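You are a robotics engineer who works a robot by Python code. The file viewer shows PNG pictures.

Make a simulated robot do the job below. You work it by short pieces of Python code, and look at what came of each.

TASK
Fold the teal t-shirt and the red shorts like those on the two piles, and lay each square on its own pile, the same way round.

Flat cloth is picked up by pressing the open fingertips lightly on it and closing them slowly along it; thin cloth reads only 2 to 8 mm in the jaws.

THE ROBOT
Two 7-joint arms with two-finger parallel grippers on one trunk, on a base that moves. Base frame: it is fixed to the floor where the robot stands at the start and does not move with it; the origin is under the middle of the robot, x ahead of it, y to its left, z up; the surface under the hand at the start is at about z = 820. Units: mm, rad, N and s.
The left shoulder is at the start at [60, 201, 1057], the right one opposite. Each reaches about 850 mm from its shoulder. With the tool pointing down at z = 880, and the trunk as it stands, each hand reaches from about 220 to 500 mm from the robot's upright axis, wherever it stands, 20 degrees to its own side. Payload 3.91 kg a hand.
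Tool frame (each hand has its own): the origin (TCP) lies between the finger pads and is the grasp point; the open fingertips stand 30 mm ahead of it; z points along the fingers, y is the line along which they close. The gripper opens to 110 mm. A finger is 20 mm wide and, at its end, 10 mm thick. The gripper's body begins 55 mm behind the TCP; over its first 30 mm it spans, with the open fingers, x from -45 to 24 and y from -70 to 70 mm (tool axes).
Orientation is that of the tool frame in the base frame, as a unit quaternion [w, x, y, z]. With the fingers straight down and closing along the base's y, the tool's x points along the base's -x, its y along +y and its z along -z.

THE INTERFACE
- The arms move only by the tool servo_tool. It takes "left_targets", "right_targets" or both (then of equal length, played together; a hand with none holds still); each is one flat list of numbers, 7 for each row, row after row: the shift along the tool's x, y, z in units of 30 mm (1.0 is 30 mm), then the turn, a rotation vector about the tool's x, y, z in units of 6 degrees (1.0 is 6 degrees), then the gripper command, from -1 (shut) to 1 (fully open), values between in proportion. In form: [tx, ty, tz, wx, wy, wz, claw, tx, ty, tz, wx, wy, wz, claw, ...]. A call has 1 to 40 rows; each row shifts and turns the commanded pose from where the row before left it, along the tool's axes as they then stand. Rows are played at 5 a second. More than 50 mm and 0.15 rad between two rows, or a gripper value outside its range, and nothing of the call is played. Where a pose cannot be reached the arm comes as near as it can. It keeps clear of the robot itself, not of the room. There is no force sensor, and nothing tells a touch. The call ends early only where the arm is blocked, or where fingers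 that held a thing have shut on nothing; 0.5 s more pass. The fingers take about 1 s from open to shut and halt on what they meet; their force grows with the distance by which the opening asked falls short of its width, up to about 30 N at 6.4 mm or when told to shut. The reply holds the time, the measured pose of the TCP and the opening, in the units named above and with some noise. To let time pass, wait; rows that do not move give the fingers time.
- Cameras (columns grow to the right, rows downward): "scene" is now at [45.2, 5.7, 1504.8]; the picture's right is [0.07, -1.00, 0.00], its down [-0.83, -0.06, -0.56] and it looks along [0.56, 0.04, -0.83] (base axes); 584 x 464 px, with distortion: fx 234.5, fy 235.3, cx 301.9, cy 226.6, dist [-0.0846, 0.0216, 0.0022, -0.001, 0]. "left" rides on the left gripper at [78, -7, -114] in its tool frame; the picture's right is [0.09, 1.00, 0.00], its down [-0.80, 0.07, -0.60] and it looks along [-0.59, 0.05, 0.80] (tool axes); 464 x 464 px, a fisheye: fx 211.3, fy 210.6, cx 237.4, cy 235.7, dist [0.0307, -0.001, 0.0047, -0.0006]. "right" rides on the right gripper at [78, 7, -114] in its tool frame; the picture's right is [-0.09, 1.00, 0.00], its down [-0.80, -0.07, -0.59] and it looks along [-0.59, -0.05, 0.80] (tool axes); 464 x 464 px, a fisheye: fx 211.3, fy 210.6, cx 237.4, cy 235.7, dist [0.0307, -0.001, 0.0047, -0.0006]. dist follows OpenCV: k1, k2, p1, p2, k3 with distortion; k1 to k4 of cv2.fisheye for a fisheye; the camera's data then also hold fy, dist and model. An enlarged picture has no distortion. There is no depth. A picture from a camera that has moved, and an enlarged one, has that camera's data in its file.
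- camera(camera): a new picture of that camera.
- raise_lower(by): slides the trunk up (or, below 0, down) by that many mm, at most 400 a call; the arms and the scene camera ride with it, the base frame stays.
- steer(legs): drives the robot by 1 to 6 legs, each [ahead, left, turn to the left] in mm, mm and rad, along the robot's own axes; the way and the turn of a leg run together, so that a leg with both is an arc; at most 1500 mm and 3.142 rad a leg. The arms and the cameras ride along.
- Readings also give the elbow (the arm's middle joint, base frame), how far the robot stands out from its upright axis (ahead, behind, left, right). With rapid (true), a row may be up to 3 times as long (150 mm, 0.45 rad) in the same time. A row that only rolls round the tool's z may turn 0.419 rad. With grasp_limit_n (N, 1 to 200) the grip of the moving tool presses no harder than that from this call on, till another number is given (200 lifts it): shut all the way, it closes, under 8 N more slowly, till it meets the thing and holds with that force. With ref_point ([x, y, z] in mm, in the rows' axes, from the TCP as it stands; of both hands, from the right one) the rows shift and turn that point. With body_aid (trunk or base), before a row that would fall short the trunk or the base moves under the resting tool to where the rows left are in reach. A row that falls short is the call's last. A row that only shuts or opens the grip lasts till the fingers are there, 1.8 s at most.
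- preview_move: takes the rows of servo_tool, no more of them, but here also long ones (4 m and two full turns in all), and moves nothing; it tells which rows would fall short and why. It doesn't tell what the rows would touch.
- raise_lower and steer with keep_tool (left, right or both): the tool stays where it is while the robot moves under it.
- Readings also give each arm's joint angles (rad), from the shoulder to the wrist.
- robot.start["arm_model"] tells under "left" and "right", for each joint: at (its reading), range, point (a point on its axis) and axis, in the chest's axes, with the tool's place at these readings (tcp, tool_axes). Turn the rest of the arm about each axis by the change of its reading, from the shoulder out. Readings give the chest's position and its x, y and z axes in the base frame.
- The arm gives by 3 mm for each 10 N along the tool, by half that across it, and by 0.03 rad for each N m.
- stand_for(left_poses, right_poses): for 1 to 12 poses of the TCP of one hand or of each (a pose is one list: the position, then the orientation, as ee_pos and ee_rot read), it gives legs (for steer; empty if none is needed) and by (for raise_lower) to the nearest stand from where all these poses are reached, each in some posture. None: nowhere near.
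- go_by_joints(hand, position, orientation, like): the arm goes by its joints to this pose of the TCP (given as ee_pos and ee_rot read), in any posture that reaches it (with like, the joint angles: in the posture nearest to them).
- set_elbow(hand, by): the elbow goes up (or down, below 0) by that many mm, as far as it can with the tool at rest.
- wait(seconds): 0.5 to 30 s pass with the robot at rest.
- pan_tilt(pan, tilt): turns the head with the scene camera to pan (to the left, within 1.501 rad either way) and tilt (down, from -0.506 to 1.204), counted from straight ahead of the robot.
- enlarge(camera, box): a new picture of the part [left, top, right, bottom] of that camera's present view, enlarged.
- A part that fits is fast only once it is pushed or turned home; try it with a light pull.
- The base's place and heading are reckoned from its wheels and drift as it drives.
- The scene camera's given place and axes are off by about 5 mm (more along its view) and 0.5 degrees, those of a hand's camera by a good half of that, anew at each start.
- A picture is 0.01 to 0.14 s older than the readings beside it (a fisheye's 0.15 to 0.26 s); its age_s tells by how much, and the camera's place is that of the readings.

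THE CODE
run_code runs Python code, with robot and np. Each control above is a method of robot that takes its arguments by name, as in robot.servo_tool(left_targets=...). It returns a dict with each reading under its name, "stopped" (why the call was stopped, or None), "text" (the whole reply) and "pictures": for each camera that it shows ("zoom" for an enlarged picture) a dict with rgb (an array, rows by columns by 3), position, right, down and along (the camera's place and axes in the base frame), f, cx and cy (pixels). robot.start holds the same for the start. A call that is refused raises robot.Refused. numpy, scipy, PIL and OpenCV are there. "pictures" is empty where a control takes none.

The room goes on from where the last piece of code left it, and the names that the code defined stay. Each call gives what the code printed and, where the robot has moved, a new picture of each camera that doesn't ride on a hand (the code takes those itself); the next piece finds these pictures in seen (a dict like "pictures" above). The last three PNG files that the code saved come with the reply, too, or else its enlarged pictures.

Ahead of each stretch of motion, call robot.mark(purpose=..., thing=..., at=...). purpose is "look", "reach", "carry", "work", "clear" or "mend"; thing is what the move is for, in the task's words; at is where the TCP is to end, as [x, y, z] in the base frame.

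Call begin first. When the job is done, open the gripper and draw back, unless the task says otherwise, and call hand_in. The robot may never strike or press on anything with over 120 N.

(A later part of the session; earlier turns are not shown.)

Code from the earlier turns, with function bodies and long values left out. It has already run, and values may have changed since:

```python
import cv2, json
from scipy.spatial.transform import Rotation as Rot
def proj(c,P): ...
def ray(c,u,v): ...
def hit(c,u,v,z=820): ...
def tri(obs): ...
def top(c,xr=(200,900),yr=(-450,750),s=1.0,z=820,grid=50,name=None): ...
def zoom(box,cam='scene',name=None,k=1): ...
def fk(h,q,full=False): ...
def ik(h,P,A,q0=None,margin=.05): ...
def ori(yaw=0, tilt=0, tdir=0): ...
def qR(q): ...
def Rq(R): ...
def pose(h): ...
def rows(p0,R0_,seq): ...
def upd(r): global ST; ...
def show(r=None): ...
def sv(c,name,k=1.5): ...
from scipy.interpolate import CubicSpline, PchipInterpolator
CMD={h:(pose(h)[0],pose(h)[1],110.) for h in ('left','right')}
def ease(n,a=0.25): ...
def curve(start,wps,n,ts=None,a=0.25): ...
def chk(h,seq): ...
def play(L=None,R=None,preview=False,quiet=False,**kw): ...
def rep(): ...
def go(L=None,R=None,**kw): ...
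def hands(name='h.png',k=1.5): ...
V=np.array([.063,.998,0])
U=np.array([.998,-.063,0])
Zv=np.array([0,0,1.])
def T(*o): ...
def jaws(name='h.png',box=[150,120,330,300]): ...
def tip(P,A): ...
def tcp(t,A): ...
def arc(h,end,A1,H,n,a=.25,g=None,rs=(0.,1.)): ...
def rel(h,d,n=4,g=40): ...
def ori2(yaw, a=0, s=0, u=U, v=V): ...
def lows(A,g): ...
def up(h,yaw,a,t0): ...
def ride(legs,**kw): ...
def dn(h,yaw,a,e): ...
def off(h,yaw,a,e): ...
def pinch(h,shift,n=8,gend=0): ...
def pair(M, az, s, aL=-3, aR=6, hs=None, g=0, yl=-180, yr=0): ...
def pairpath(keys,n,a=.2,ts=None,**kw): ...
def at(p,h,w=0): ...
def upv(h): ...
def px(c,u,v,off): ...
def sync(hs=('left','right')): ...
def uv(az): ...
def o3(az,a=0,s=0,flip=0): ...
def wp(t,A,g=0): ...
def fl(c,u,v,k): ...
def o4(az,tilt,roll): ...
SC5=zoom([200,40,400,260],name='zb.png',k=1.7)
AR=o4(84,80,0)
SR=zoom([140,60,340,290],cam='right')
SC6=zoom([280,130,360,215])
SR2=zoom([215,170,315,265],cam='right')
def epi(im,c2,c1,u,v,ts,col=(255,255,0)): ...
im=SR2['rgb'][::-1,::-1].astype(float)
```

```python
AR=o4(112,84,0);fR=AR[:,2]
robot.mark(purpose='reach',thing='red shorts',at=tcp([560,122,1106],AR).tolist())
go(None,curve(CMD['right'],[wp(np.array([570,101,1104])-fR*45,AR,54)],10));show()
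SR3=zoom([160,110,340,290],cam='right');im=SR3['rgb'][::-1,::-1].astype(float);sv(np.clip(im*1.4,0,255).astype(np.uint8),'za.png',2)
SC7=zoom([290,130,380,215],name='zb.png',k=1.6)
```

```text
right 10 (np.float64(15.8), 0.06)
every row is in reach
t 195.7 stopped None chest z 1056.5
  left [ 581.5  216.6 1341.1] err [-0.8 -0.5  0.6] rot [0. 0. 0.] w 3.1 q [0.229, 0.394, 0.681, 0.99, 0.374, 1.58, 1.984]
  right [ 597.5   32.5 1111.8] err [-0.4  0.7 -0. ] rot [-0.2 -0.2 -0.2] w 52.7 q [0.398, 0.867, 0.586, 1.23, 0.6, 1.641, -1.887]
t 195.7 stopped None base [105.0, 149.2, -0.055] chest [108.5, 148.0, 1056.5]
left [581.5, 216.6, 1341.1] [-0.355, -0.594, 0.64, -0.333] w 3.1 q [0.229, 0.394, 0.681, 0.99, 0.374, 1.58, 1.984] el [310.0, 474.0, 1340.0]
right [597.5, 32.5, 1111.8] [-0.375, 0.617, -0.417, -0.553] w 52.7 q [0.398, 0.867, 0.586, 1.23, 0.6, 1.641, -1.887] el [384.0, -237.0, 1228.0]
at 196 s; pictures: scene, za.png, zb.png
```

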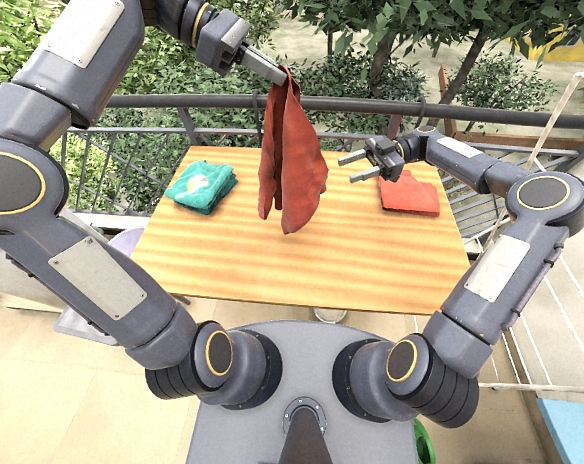

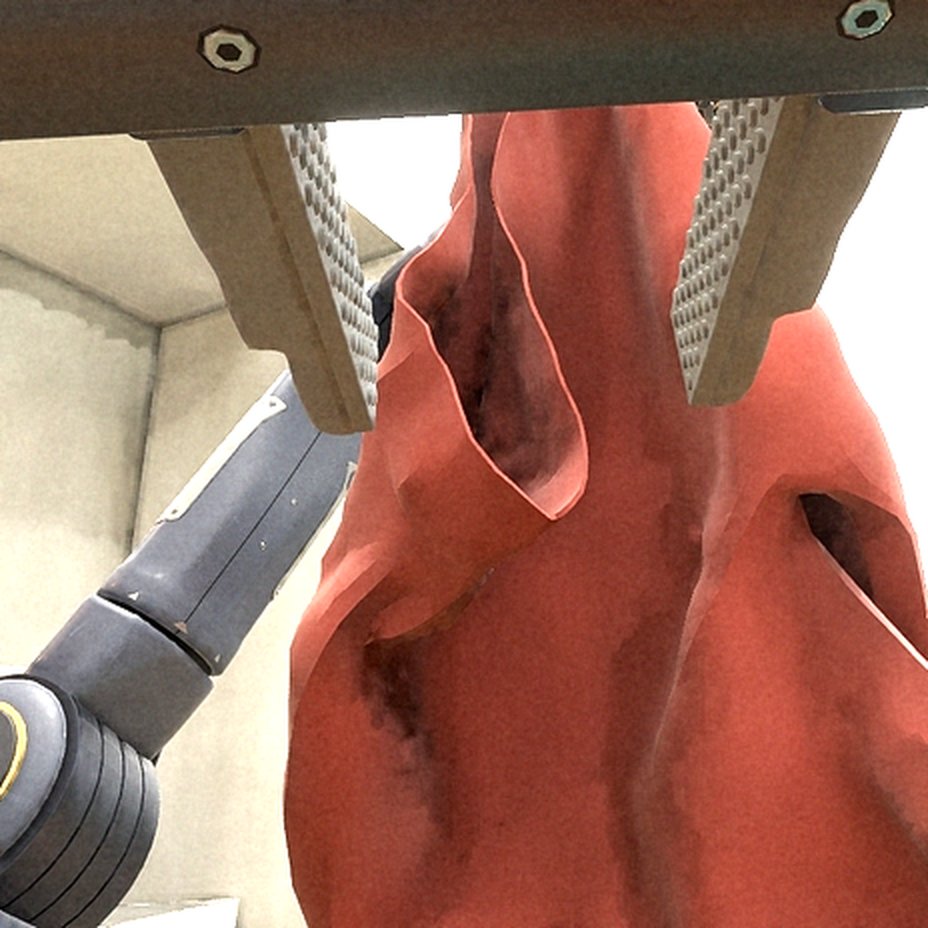

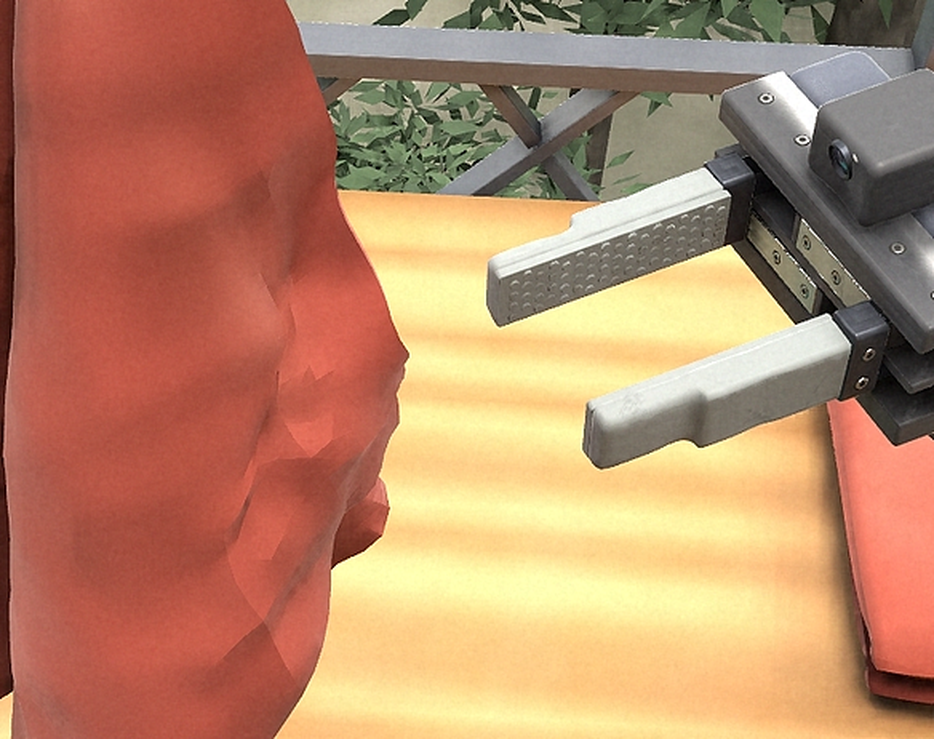

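```python
pB,eB=T(fl(SR2,388,477,1.8),fl(SR3,555,518,2));print(pB,eB)
print(T(fl(SR2,413,445,1.8),fl(SR3,587,460,2)),T(fl(SR2,78,600,1.8),fl(SR3,368,643,2)),T(fl(SR2,610,503,1.8),fl(SR3,800,493,2)))
print(T(fl(SR3,399,290,2),(SC7,408,355,1.6)))
t_,A_=tip(*pose('right')),pose('right')[1];print((pB-t_)@A_)
```

```text
[ 571.4  107.7 1097.4] [0.2 0.2]
(array([ 576. ,  124.2, 1112.1]), array([1.8, 1.8])) (array([ 509.9,  132. , 1082.1]), array([0.9, 0.9])) (array([ 620.7,  157.4, 1105.9]), array([0.8, 0.8]))
(array([ 535.9,  101. , 1159.4]), array([1.9, 1.9]))
[ 5.73114568 -3.69170879 50.60480913]
at 196 s; pictures: none, as the robot has not moved
```

```python
robot.mark(purpose='reach',thing='red shorts',at=tcp([556,128,1108],AR).tolist())
Rs=curve(CMD['right'],[wp([566,95,1107],AR,54),wp([556,128,1108],AR,54)],8,a=.35)
go(None,Rs,quiet=True)
a=zoom([160,130,320,290],cam='right')
robot.mark(purpose='work',thing='red shorts',at=CMD['right'][0].tolist())
play(None,pinch('right',fR*3,n=5))
b=zoom([160,130,320,290],cam='right');sv(np.clip(1.4*np.hstack([a['rgb'][::-1,::-1],b['rgb'][::-1,::-1]]),0,255).astype(np.uint8),'za.png',1.5)
SC7=zoom([290,130,380,215],name='zb.png',k=1.3)
```

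```text
right 8 (np.float64(12.6), 0.0)
every row is in reach
t 210.3 stopped None chest z 1056.5
  left [ 581.5  216.8 1341.1] err [-0.8 -0.3  0.6] rot [0. 0. 0.] w 3.1 q [0.229, 0.394, 0.681, 0.99, 0.374, 1.58, 1.984]
  right [ 565.4  102.9 1110.1] err [-0.7 -0.2 -0.7] rot [-0.1 -0.1 -0.2] w 3.2 q [0.337, 0.826, 0.625, 1.435, 0.644, 1.429, -1.925]
at 210 s; pictures: scene, za.png, zb.png
```

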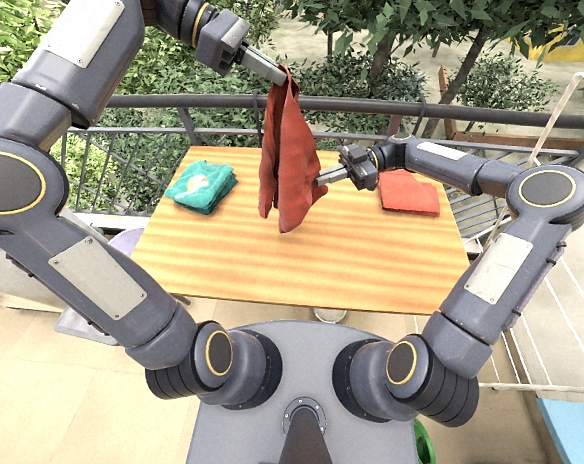

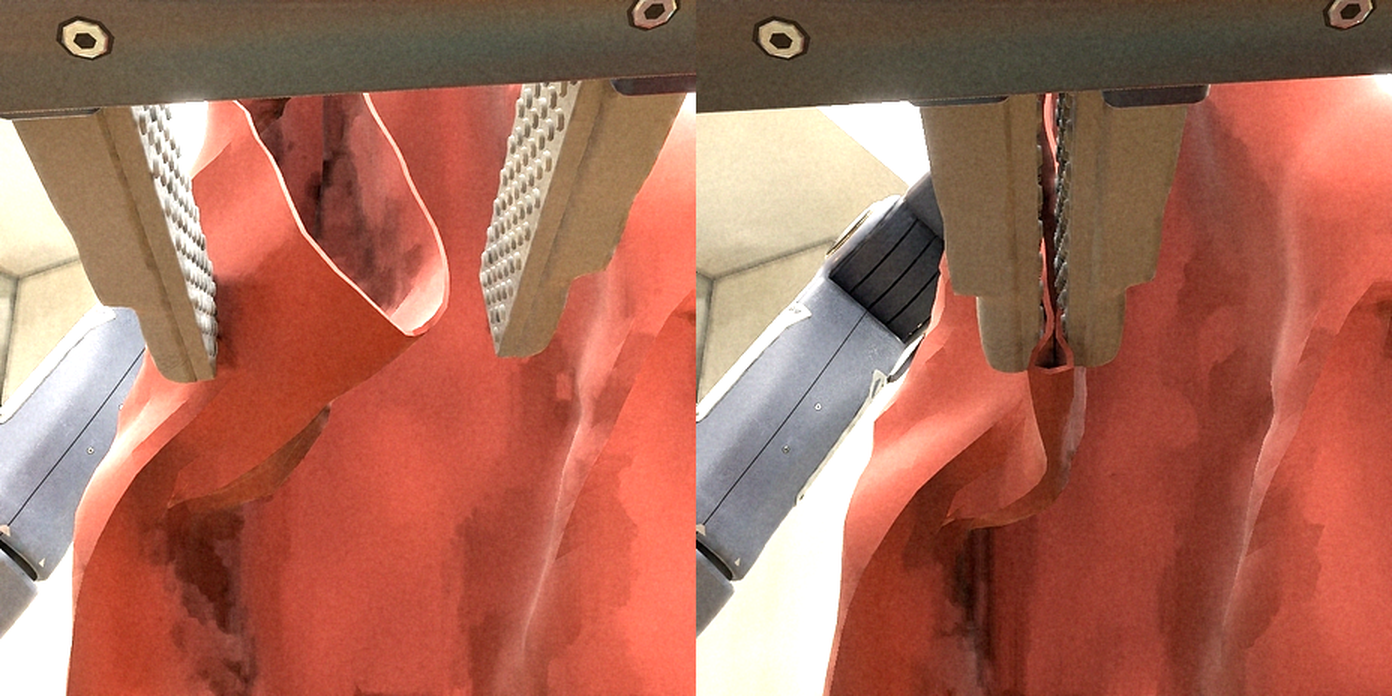

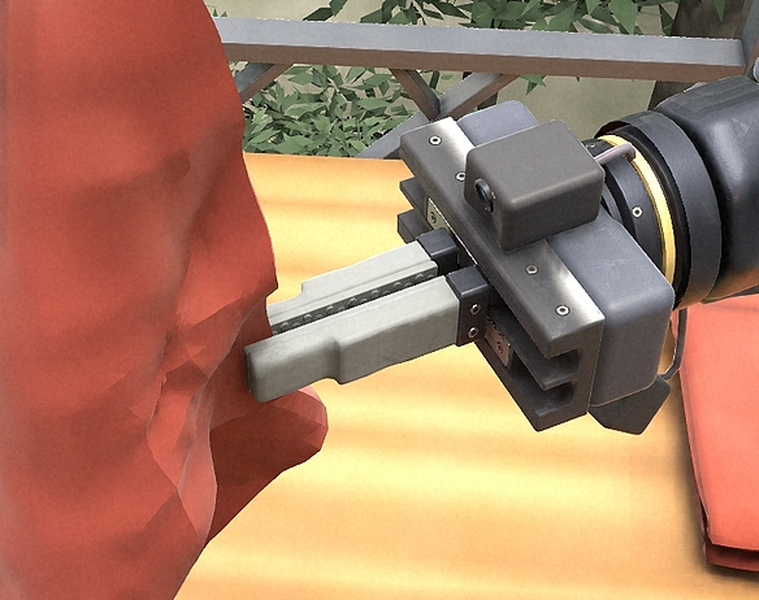

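```python
robot.mark(purpose='work',thing='red shorts',at=[660,0,1280])
Ls=curve(CMD['left'],[wp([620,228,1300],o4(-94,60,-180)),wp([668,264,1255],o4(-94,62,-180))],18)
Rs=curve(CMD['right'],[wp([590,60,1165],o4(98,60,0)),wp([653,26,1255],o4(86,32,0))],18)
print([int(np.linalg.norm(tip(*l[:2])-tip(*r[:2]))) for l,r in zip(Ls,Rs)])
go(Ls,Rs)
upd(robot.wait(seconds=1.0));show()
SC7=zoom([210,50,410,240],name='zb.png',k=1.8);hands();
```

```text
[225, 223, 221, 220, 219, 218, 218, 218, 217, 218, 219, 221, 224, 227, 231, 234, 237, 238]
left 18 (np.float64(9.3), 0.005)
right 18 (np.float64(15.6), 0.071)
every row is in reach
t 214.4 stopped None chest z 1057.2
  left [ 668.9  290.1 1269.7] err [-0.9 -0.3  0.6] rot [-0.2 -0.1  0.1] w 3.1 q [0.347, 0.653, 0.672, 0.773, 0.335, 1.684, 1.806]
  right [ 651.6   10.8 1280. ] err [-0.3  0.7 -0.4] rot [-0.1  0.  -0.1] w 3.2 q [-0.145, 0.686, 0.332, 0.517, -0.024, 1.873, -1.166]
t 215.8 stopped None base [105.0, 149.2, -0.055] chest [108.7, 148.5, 1057.2]
left [668.9, 290.0, 1269.7] [-0.377, -0.584, 0.626, -0.353] w 3.1 q [0.347, 0.653, 0.672, 0.773, 0.335, 1.684, 1.806] el [377.0, 494.0, 1286.0]
right [651.5, 10.8, 1280.0] [0.202, -0.654, 0.705, 0.186] w 3.2 q [-0.143, 0.684, 0.333, 0.518, -0.024, 1.873, -1.166] el [363.0, -128.0, 1314.0]
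at 218 s; pictures: scene, zb.png, h.png
```

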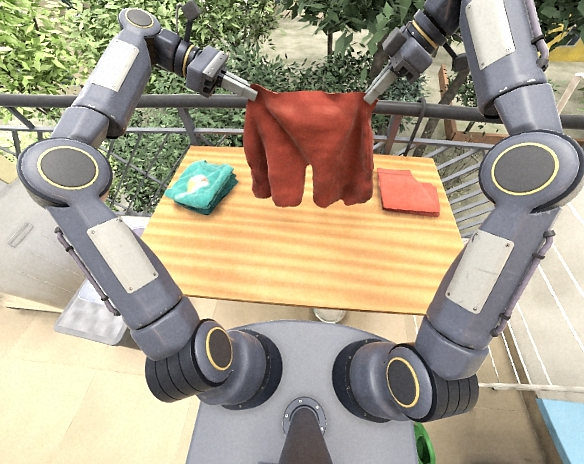

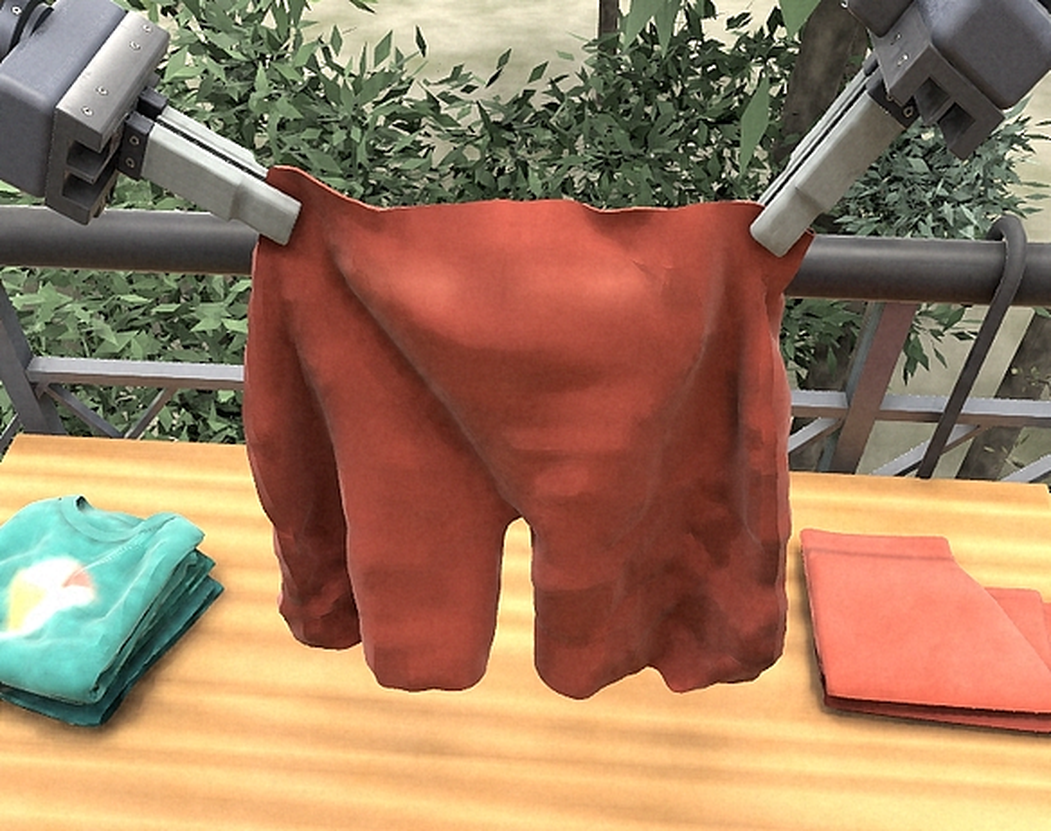

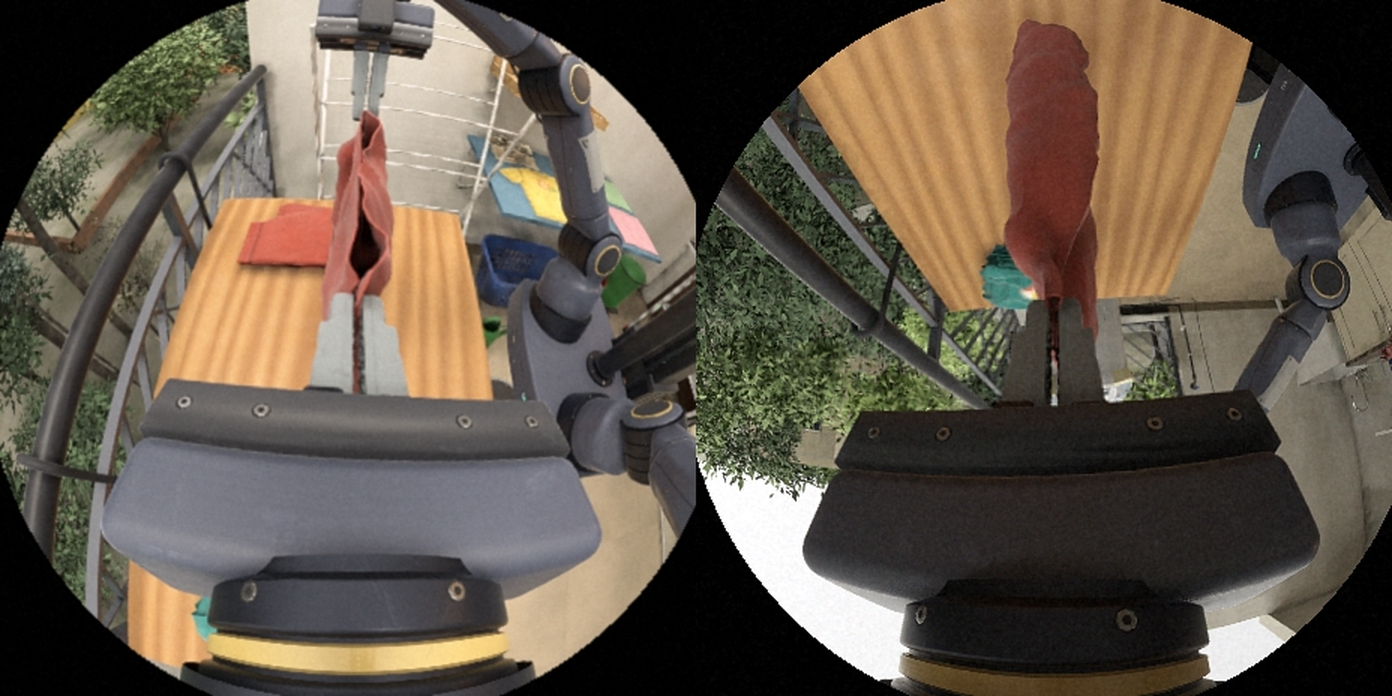

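```python
def onplane(c,u,v,p0,n):
    d=ray(c,u,v);return c['position']+d*((np.array(p0)-c['position'])@n)/(d@n)
for nme,(u,v) in dict(crotch=(518,518),inL=(470,690),inR=(585,698),outL=(300,645),outR=(775,665),wl=(265,175),wr=(812,235),wm=(520,200)).items():
    print(nme,onplane(SC7,u/1.8,v/1.8,[660,145,0],U).round())
```

```text
crotch [ 660.  142. 1065.]
inL [662. 177. 879.]
inR [656.  82. 878.]
outL [671. 313. 922.]
outR [647. -60. 934.]
wl [ 668.  273. 1274.]
wr [ 651.    0. 1256.]
wm [ 660.  146. 1267.]
at 218 s; pictures: none, as the robot has not moved
```

```python
def fw(A,s): return Rot.from_rotvec(-V*np.radians(s)).as_matrix()@A
def waist(x,h,s,tl,tr,hs=122.5,g=0):
    M=np.array([x,145-.063*(x-660)*0,820+h]);
    return wp(M+V*hs+U*0,fw(o4(-93.6,tl,-180),s),g),wp(M-V*hs+Zv*-3,fw(o4(86.4,tr,0),s),g)
def keyed(fn,K,n,a=.15,ts=None):
    K=np.array(K,float)
    if ts is None:
        d=np.linalg.norm(np.diff(K[:,:2],axis=0),axis=1)+1e-3;ts=np.r_[0,np.cumsum(d)]/d.sum()
    o=[fn(*k) for k in PchipInterpolator(ts,K)(ease(n,a))];return [i[0] for i in o],[i[1] for i in o]
def waist(x,h,s,tl,tr,hs=122.5,g=0):
    M=np.array([x,145-.063*(x-660),820+h])
    return wp(M+V*hs,fw(o4(-93.6,tl,-180),s),g),wp(M-V*hs,fw(o4(86.4,tr,0),s),g)
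La,Ra=keyed(waist,[[660.5,435,0,62,32,119],[770,425,30,52,30,122],[835,396,48,47,28,122.5]],14,a=.35)
Lb,Rb=keyed(waist,[[835,396,48,47,28],[755,332,42,48,26],[600,195,28,48,22],[480,82,20,46,18],[432,38,16,44,15],[414,21,15,43,15]],26,a=.15)
robot.mark(purpose='work',thing='red shorts',at=Lb[-1][0].tolist())
play(La+Lb,Ra+Rb,preview=True)
```

```text
left 40 (np.float64(23.9), 0.087)
right 40 (np.float64(23.8), 0.083)
every row is in reach
at 219 s; pictures: scene
```

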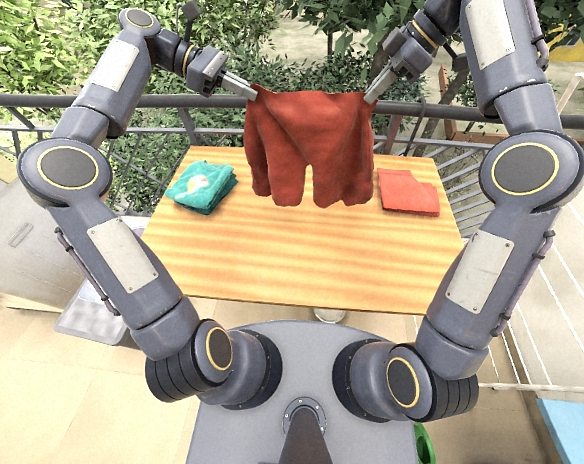

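```python
BODY=np.array([[x,y,z] for x in (-45,24) for y in (-70,70) for z in (-55,-100)]+[[-80,y,z] for y in (-22,22) for z in (-55,-115)]+[[x,y,z] for x in (60,100) for y in (-25,25) for z in (-105,-145)])
def low(p): return round(float((BODY@p[1].T+p[0])[:,2].min()),1)
print(low(Lb[-1]),low(Rb[-1]))
if min(low(Lb[-1]),low(Rb[-1]))>832:
    play(La,Ra,quiet=True);play(Lb,Rb);show()
    SC7=zoom([215,160,395,300],name='zb.png',k=1.5)
    top(SC7,xr=(340,900),yr=(-140,430),s=1.7,z=824,name='t0.png');hands();
```

```text
842.6 896.2
t 228.2 stopped None chest z 1056.5
  left [416.5 302.9 862.8] err [-0.8 -0.6  0.6] rot [-0.5 -0.2 -0.2] w 3.1 q [1.115, 0.621, 0.665, 2.402, 0.319, 0.298, 0.571]
  right [399.8  32.  868.9] err [ 1.5  1.  -0.1] rot [ 0.4 -0.6  0.2] w 3.2 q [-0.637, 0.539, -0.442, 2.553, -0.508, -0.168, -0.857]
t 228.2 stopped None base [105.0, 149.2, -0.055] chest [107.4, 148.9, 1056.5]
left [416.5, 302.9, 862.8] [-0.184, -0.594, 0.705, -0.341] w 3.1 q [1.115, 0.621, 0.665, 2.402, 0.319, 0.298, 0.571] el [276.0, 601.0, 1254.0]
right [399.8, 32.0, 868.9] [0.189, -0.686, 0.703, -0.007] w 3.2 q [-0.637, 0.539, -0.442, 2.553, -0.508, -0.168, -0.857] el [295.0, -66.0, 1365.0]
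at 228 s; pictures: scene, zb.png, t0.png, h.png
```

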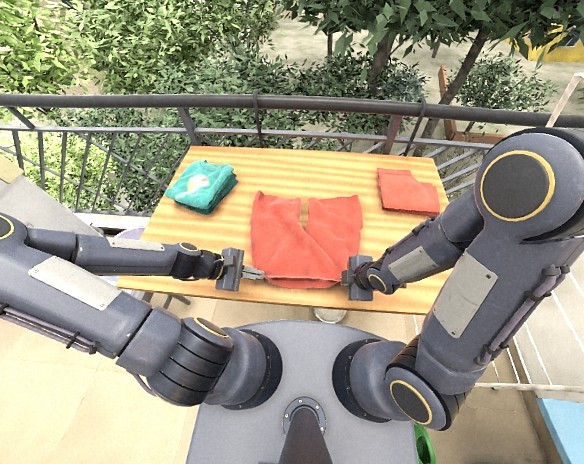

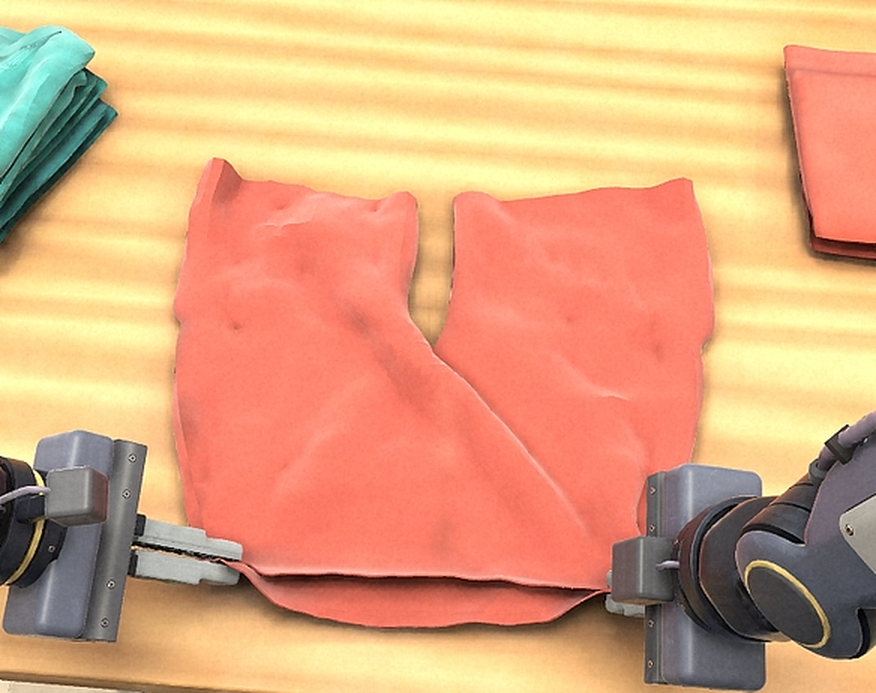

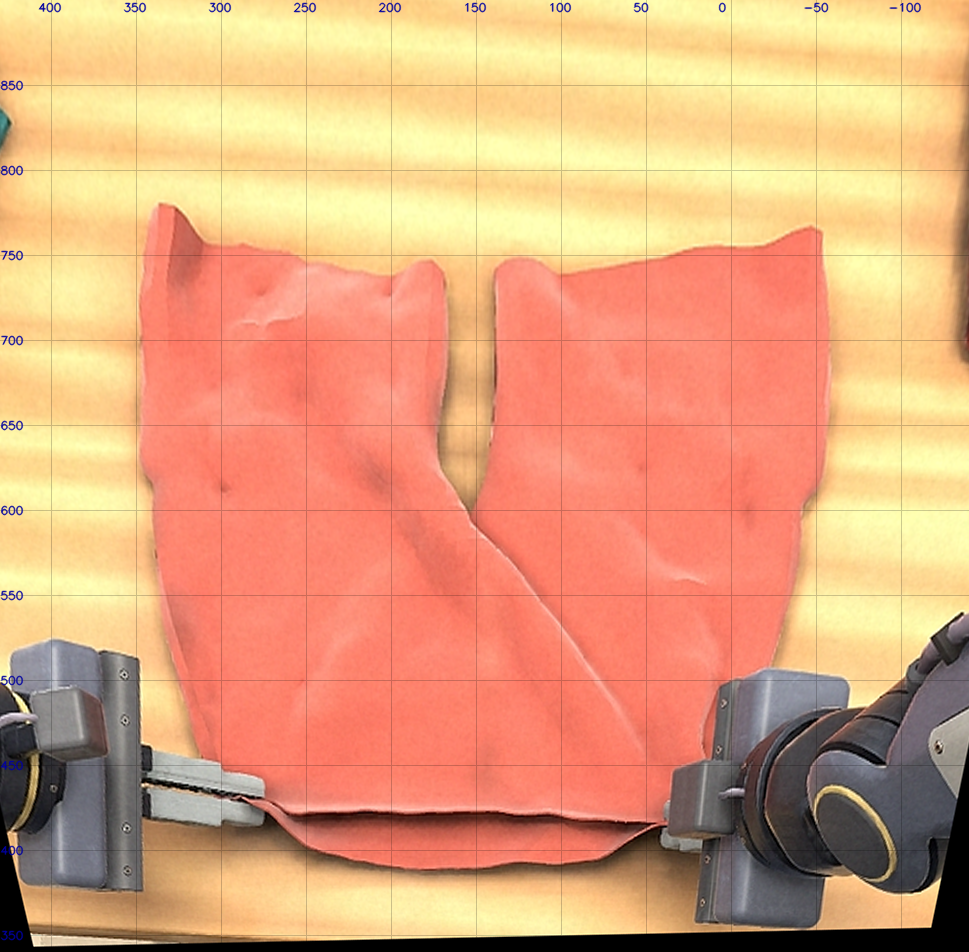

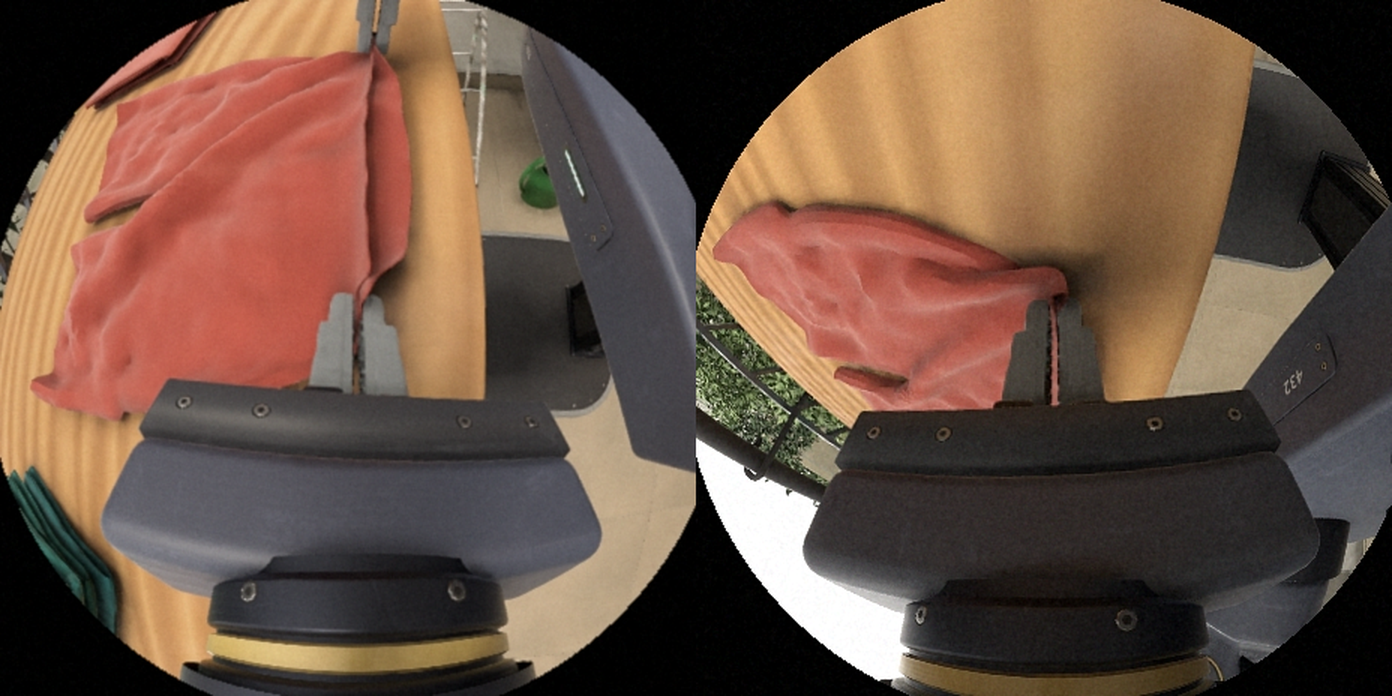

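```python
sync()
robot.mark(purpose='clear',thing='red shorts',at=[620,320,930])
Ls=rel('left',U*7,n=3,g=22);Rs=rel('right',U*7,n=3,g=22)
tl=tip(*Ls[-1][:2]);tr=tip(*Rs[-1][:2]);Al=fw(o4(-93.6,36,-180),8);Ar=fw(o4(86.4,10,0),8)
Ls+=curve(Ls[-1],[wp(tl-U*18+V*3-Zv*3,CMD['left'][1],22),wp(tl-U*34+V*8+Zv*0,Al,22),wp(tl-U*25+V*15+Zv*45,Al,26)],8)
Rs+=curve(Rs[-1],[wp(tr-U*18-V*3-Zv*4,CMD['right'][1],22),wp(tr-U*34-V*8-Zv*2,Ar,22),wp(tr-U*25-V*15+Zv*45,Ar,26)],8)
Ls+=curve(Ls[-1],[wp([520,330,915],ori(45,15,-80),30),wp([640,325,900],ori(-3.6),30)],15)
Rs+=curve(Rs[-1],[wp([510,-20,915],ori(42),30),wp([640,-35,900],ori(-3.6),30)],15)
print(min(low(p) for p in Ls))
go(Ls,Rs);show()
SC7=zoom([215,160,395,300])
top(SC7,xr=(340,900),yr=(-140,430),s=1.7,z=824,name='t0.png');hands();
```

```text
838.9
left 26 (np.float64(20.6), 0.144)
right 26 (np.float64(22.2), 0.131)
every row is in reach
t 234.5 stopped None chest z 1057.4
  left [639.2 324.7 930.1] err [-0.8 -0.3  0.1] rot [0.5 0.3 0. ] w 28.7 q [0.246, 0.728, 0.459, 1.536, -0.747, 1.115, 0.51]
  right [637.9 -38.  927.9] err [-2.1 -3.  -2.1] rot [-0.6  0.5 -0.1] w 28.2 q [-0.511, 0.85, -0.6, 1.445, 0.098, 0.981, 0.037]
t 234.5 stopped None base [105.0, 149.2, -0.055] chest [108.7, 148.6, 1057.4]
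left [639.2, 324.7, 930.1] [-0.003, 0.031, 1.0, 0.004] w 28.7 q [0.246, 0.728, 0.459, 1.536, -0.747, 1.115, 0.51] el [402.0, 472.1, 1276.0]
right [637.9, -38.0, 927.9] [-0.004, 0.032, 0.999, -0.005] w 28.2 q [-0.511, 0.85, -0.6, 1.445, 0.098, 0.981, 0.037] el [379.0, -28.0, 1310.0]
at 235 s; pictures: scene, t0.png, h.png
```

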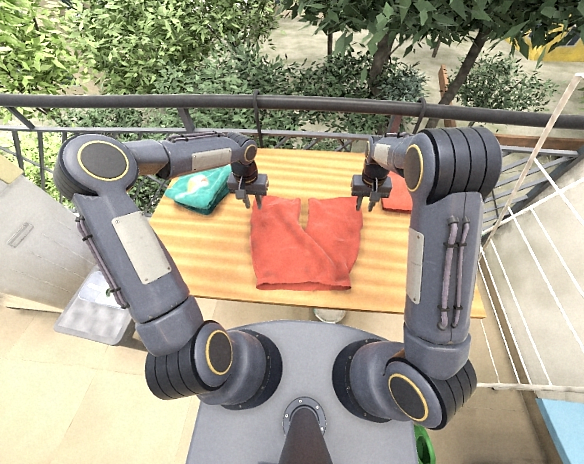

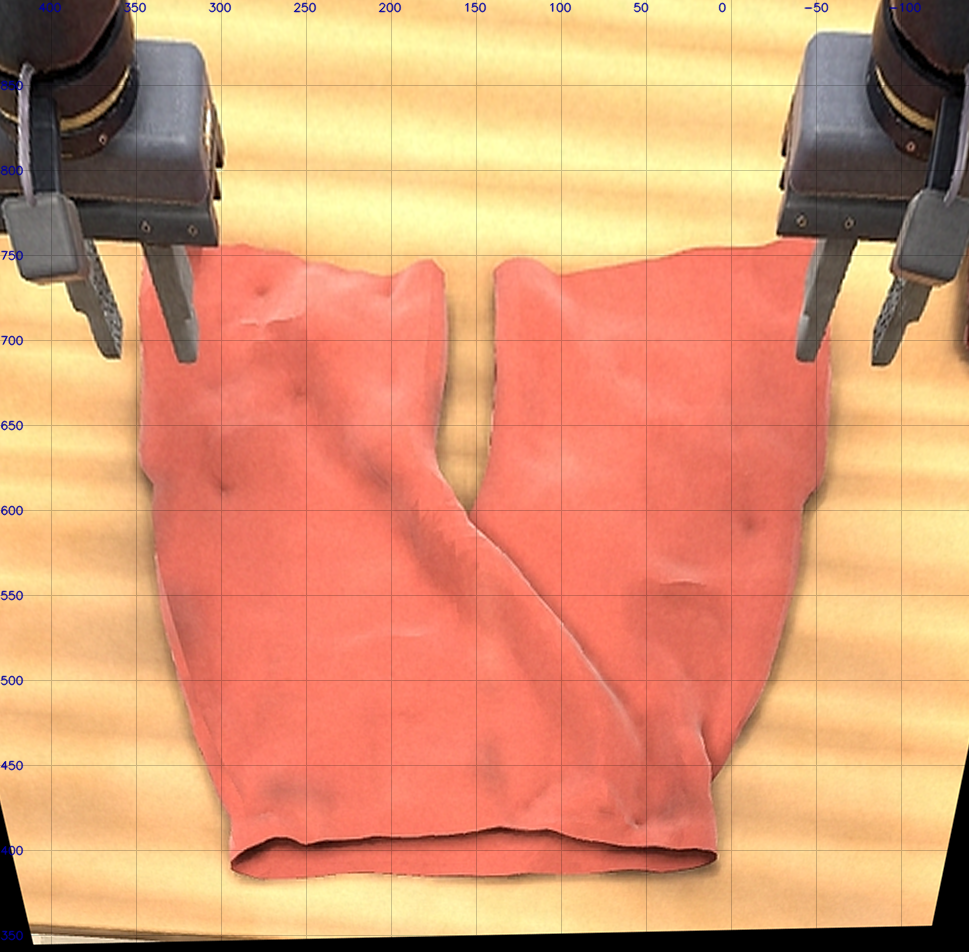

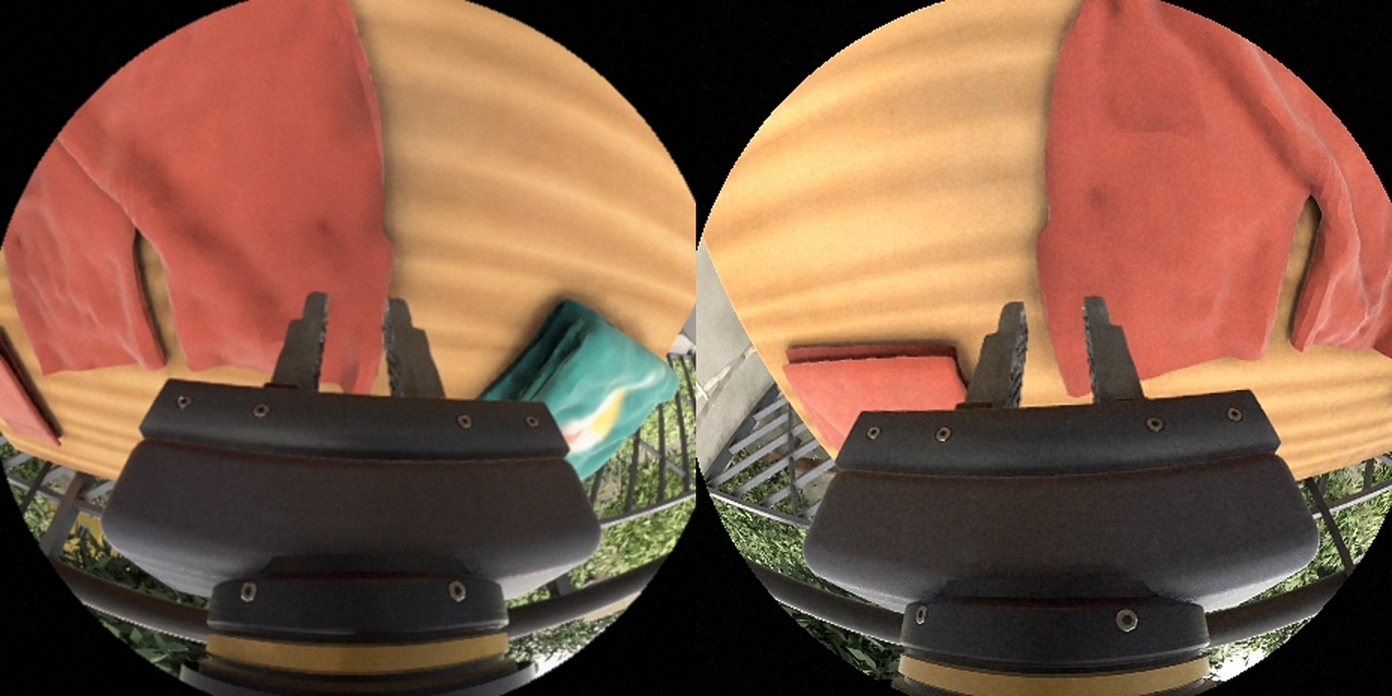

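```python
sync()
A0=ori(0)
robot.mark(purpose='work',thing='red shorts',at=[665,-52,852])
go(curve(CMD['left'],[wp([664,308,850],A0,30),wp([665,308,822],A0,30)],7,a=.4),curve(CMD['right'],[wp([664,-20,850],A0,30),wp([665,-20,822],A0,30)],7,a=.4))
dz=[-.7 if pose(h)[0][2]-CMD[h][0][2]<1.0 else 0 for h in ('left','right')];print(dz)
go(curve(CMD['left'],[wp([665,308.5,822+dz[0]],A0,30),wp([664,322,822+dz[0]],A0,30)],8,ts=[0,.1,1]),curve(CMD['right'],[wp([665,-21,822+dz[1]],A0,30),wp([663,-52,822+dz[1]],A0,30)],8,ts=[0,.1,1]))
SC7=zoom([215,160,395,300])
top(SC7,xr=(340,900),yr=(-140,430),s=1.7,z=824,name='t0.png');hands();
```

```text
left 7 (np.float64(17.6), 0.019)
right 7 (np.float64(17.5), 0.019)
every row is in reach
t 236.5 stopped None chest z 1056.4
  left [663.8 307.9 853.3] err [-1.2 -0.1  1.3] rot [-0.1  0.   0.1] w 28.7 q [0.222, 0.922, 0.398, 1.454, -0.82, 0.998, 0.611]
  right [664.3 -19.8 852.4] err [-0.7  0.2  0.4] rot [-0.1  0.2 -0.3] w 28.2 q [-0.424, 1.037, -0.525, 1.347, 0.127, 0.874, -0.005]
[0, -0.7]
left 8 (np.float64(2.9), 0)
right 8 (np.float64(6.8), 0)
every row is in reach
t 238.5 stopped None chest z 1056.4
  left [662.7 321.7 853.5] err [-1.3 -0.3  1.5] rot [-0.1  0.   0.1] w 28.7 q [0.248, 0.908, 0.396, 1.463, -0.817, 0.993, 0.583]
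  right [662.1 -51.3 852.2] err [-0.9  0.7  0.9] rot [ 0.   0.2 -0.3] w 28.2 q [-0.367, 1.007, -0.525, 1.365, 0.117, 0.866, -0.061]
at 239 s; pictures: scene, t0.png, h.png
```

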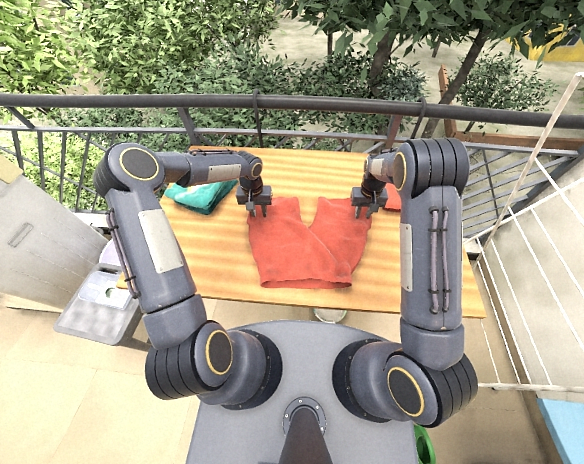

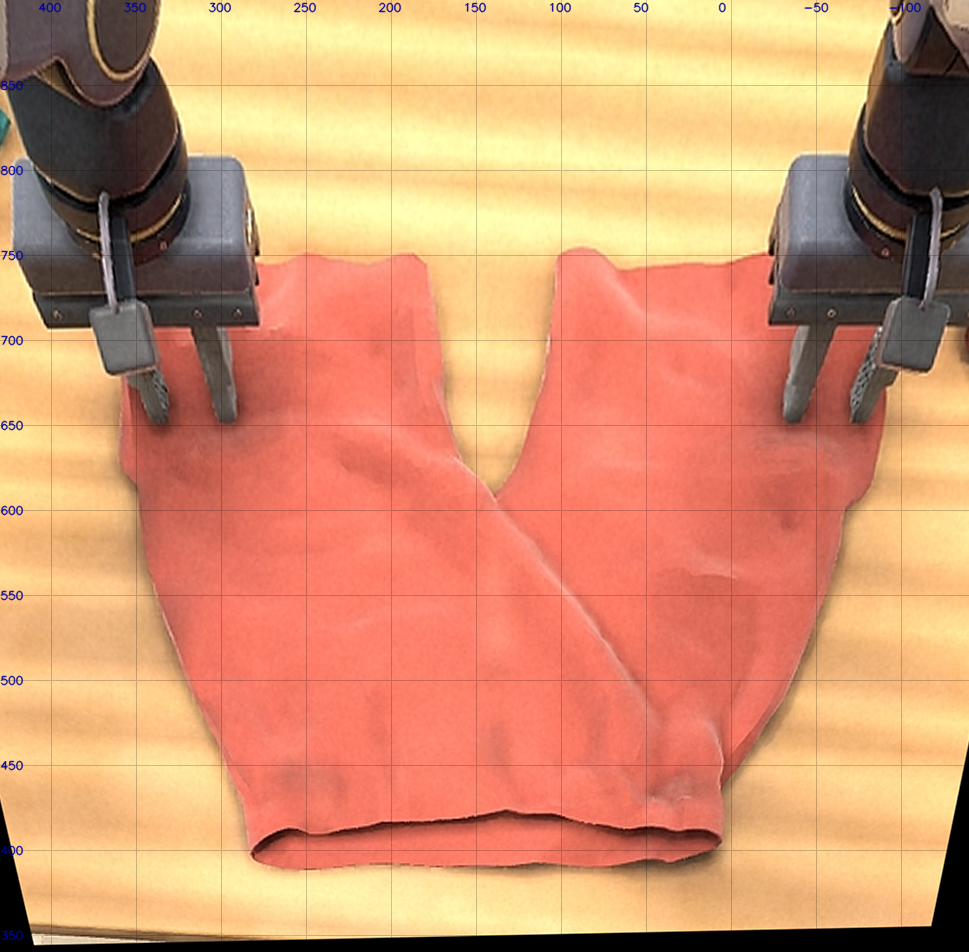

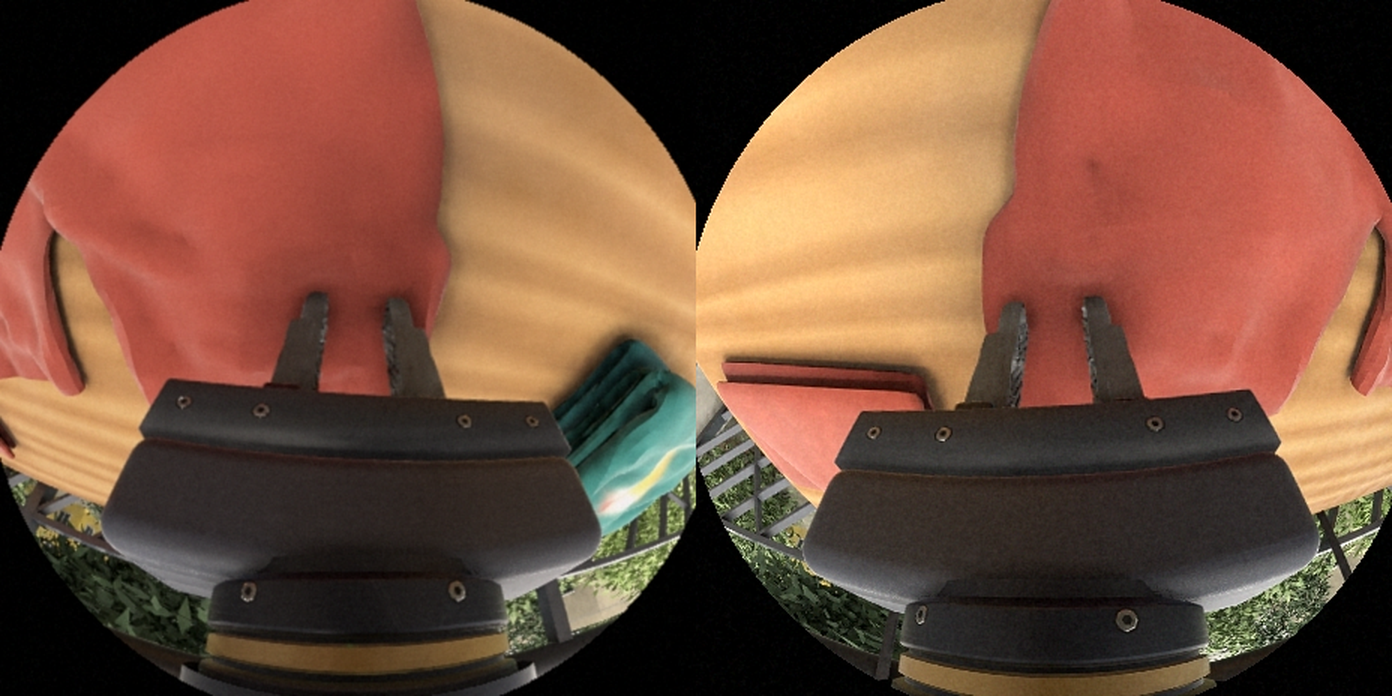

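```python
robot.mark(purpose='reach',thing='red shorts',at=[420,275,853])
AL0=o3(0,8,-4);AR0=o3(0,12,-4)
Ls=curve(CMD['left'],[wp([655,322,868],A0,30),wp([520,290,900],o3(0,4,-2),32),wp([416,185,890],AL0,32)],16)
Rs=curve(CMD['right'],[wp([664,-48,868],A0,30),wp([700,70,905],o3(0,6,-2),32),wp([728,245,890],AR0,32)],16)
r_=go(Ls,Rs)
if r_ and not r_['stopped']:
    ride([[0,100,0]]);show()
    SC7=zoom([235,160,435,300])
    top(SC7,xr=(340,900),yr=(-140,430),s=1.7,z=824,name='t0.png');L2,R2=hands()
    a=top(L2,xr=(340,520),yr=(170,400),s=3,z=824,grid=20);b=top(R2,xr=(630,810),yr=(220,450),s=3,z=824,grid=20)
    sv(np.hstack([a,b]),'t1.png',1)
```

```text
left 16 (np.float64(31.5), 0.014)
right 16 (np.float64(33.3), 0.023)
every row is in reach
t 242.7 stopped None chest z 1056.8
  left [411.3 186.8 920.6] err [-0.5 -0.3  1. ] rot [0.1 0.1 0.1] w 31.6 q [-0.182, 0.489, 0.499, 2.323, -0.953, 0.686, 1.515]
  right [721.3 247.2 920.6] err [-0.5  0.2  1.3] rot [ 0.1 -0.1 -0.2] w 31.3 q [-0.771, 1.386, -0.555, 0.679, 0.099, 1.178, 0.503]
base [ 1.049e+02  1.492e+02 -5.500e-02] -> [114.3, 252.0, -0.053] None
t 244.8 stopped None chest z 1056.4
  left [416.2 289.  920.5] err [-0.5 -0.3  1. ] rot [0.1 0.1 0.1] w 31.6 q [-0.182, 0.487, 0.501, 2.323, -0.951, 0.688, 1.513]
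  right [726.1 350.5 920.8] err [-0.5  0.2  1.3] rot [ 0.1 -0.1 -0.2] w 31.3 q [-0.749, 1.374, -0.48, 0.677, 0.017, 1.18, 0.531]
t 244.8 stopped None base [114.3, 252.0, -0.053] chest [113.3, 250.1, 1056.4]
left [416.2, 289.0, 920.5] [0.069, -0.005, 0.997, -0.035] w 31.6 q [-0.182, 0.487, 0.501, 2.323, -0.951, 0.688, 1.513] el [340.0, 515.0, 1347.0]
right [726.1, 350.5, 920.8] [0.105, -0.003, 0.994, -0.035] w 31.3 q [-0.749, 1.374, -0.48, 0.677, 0.017, 1.18, 0.531] el [413.0, 222.0, 1196.0]
at 245 s; pictures: scene, t0.png, h.png, t1.png
```

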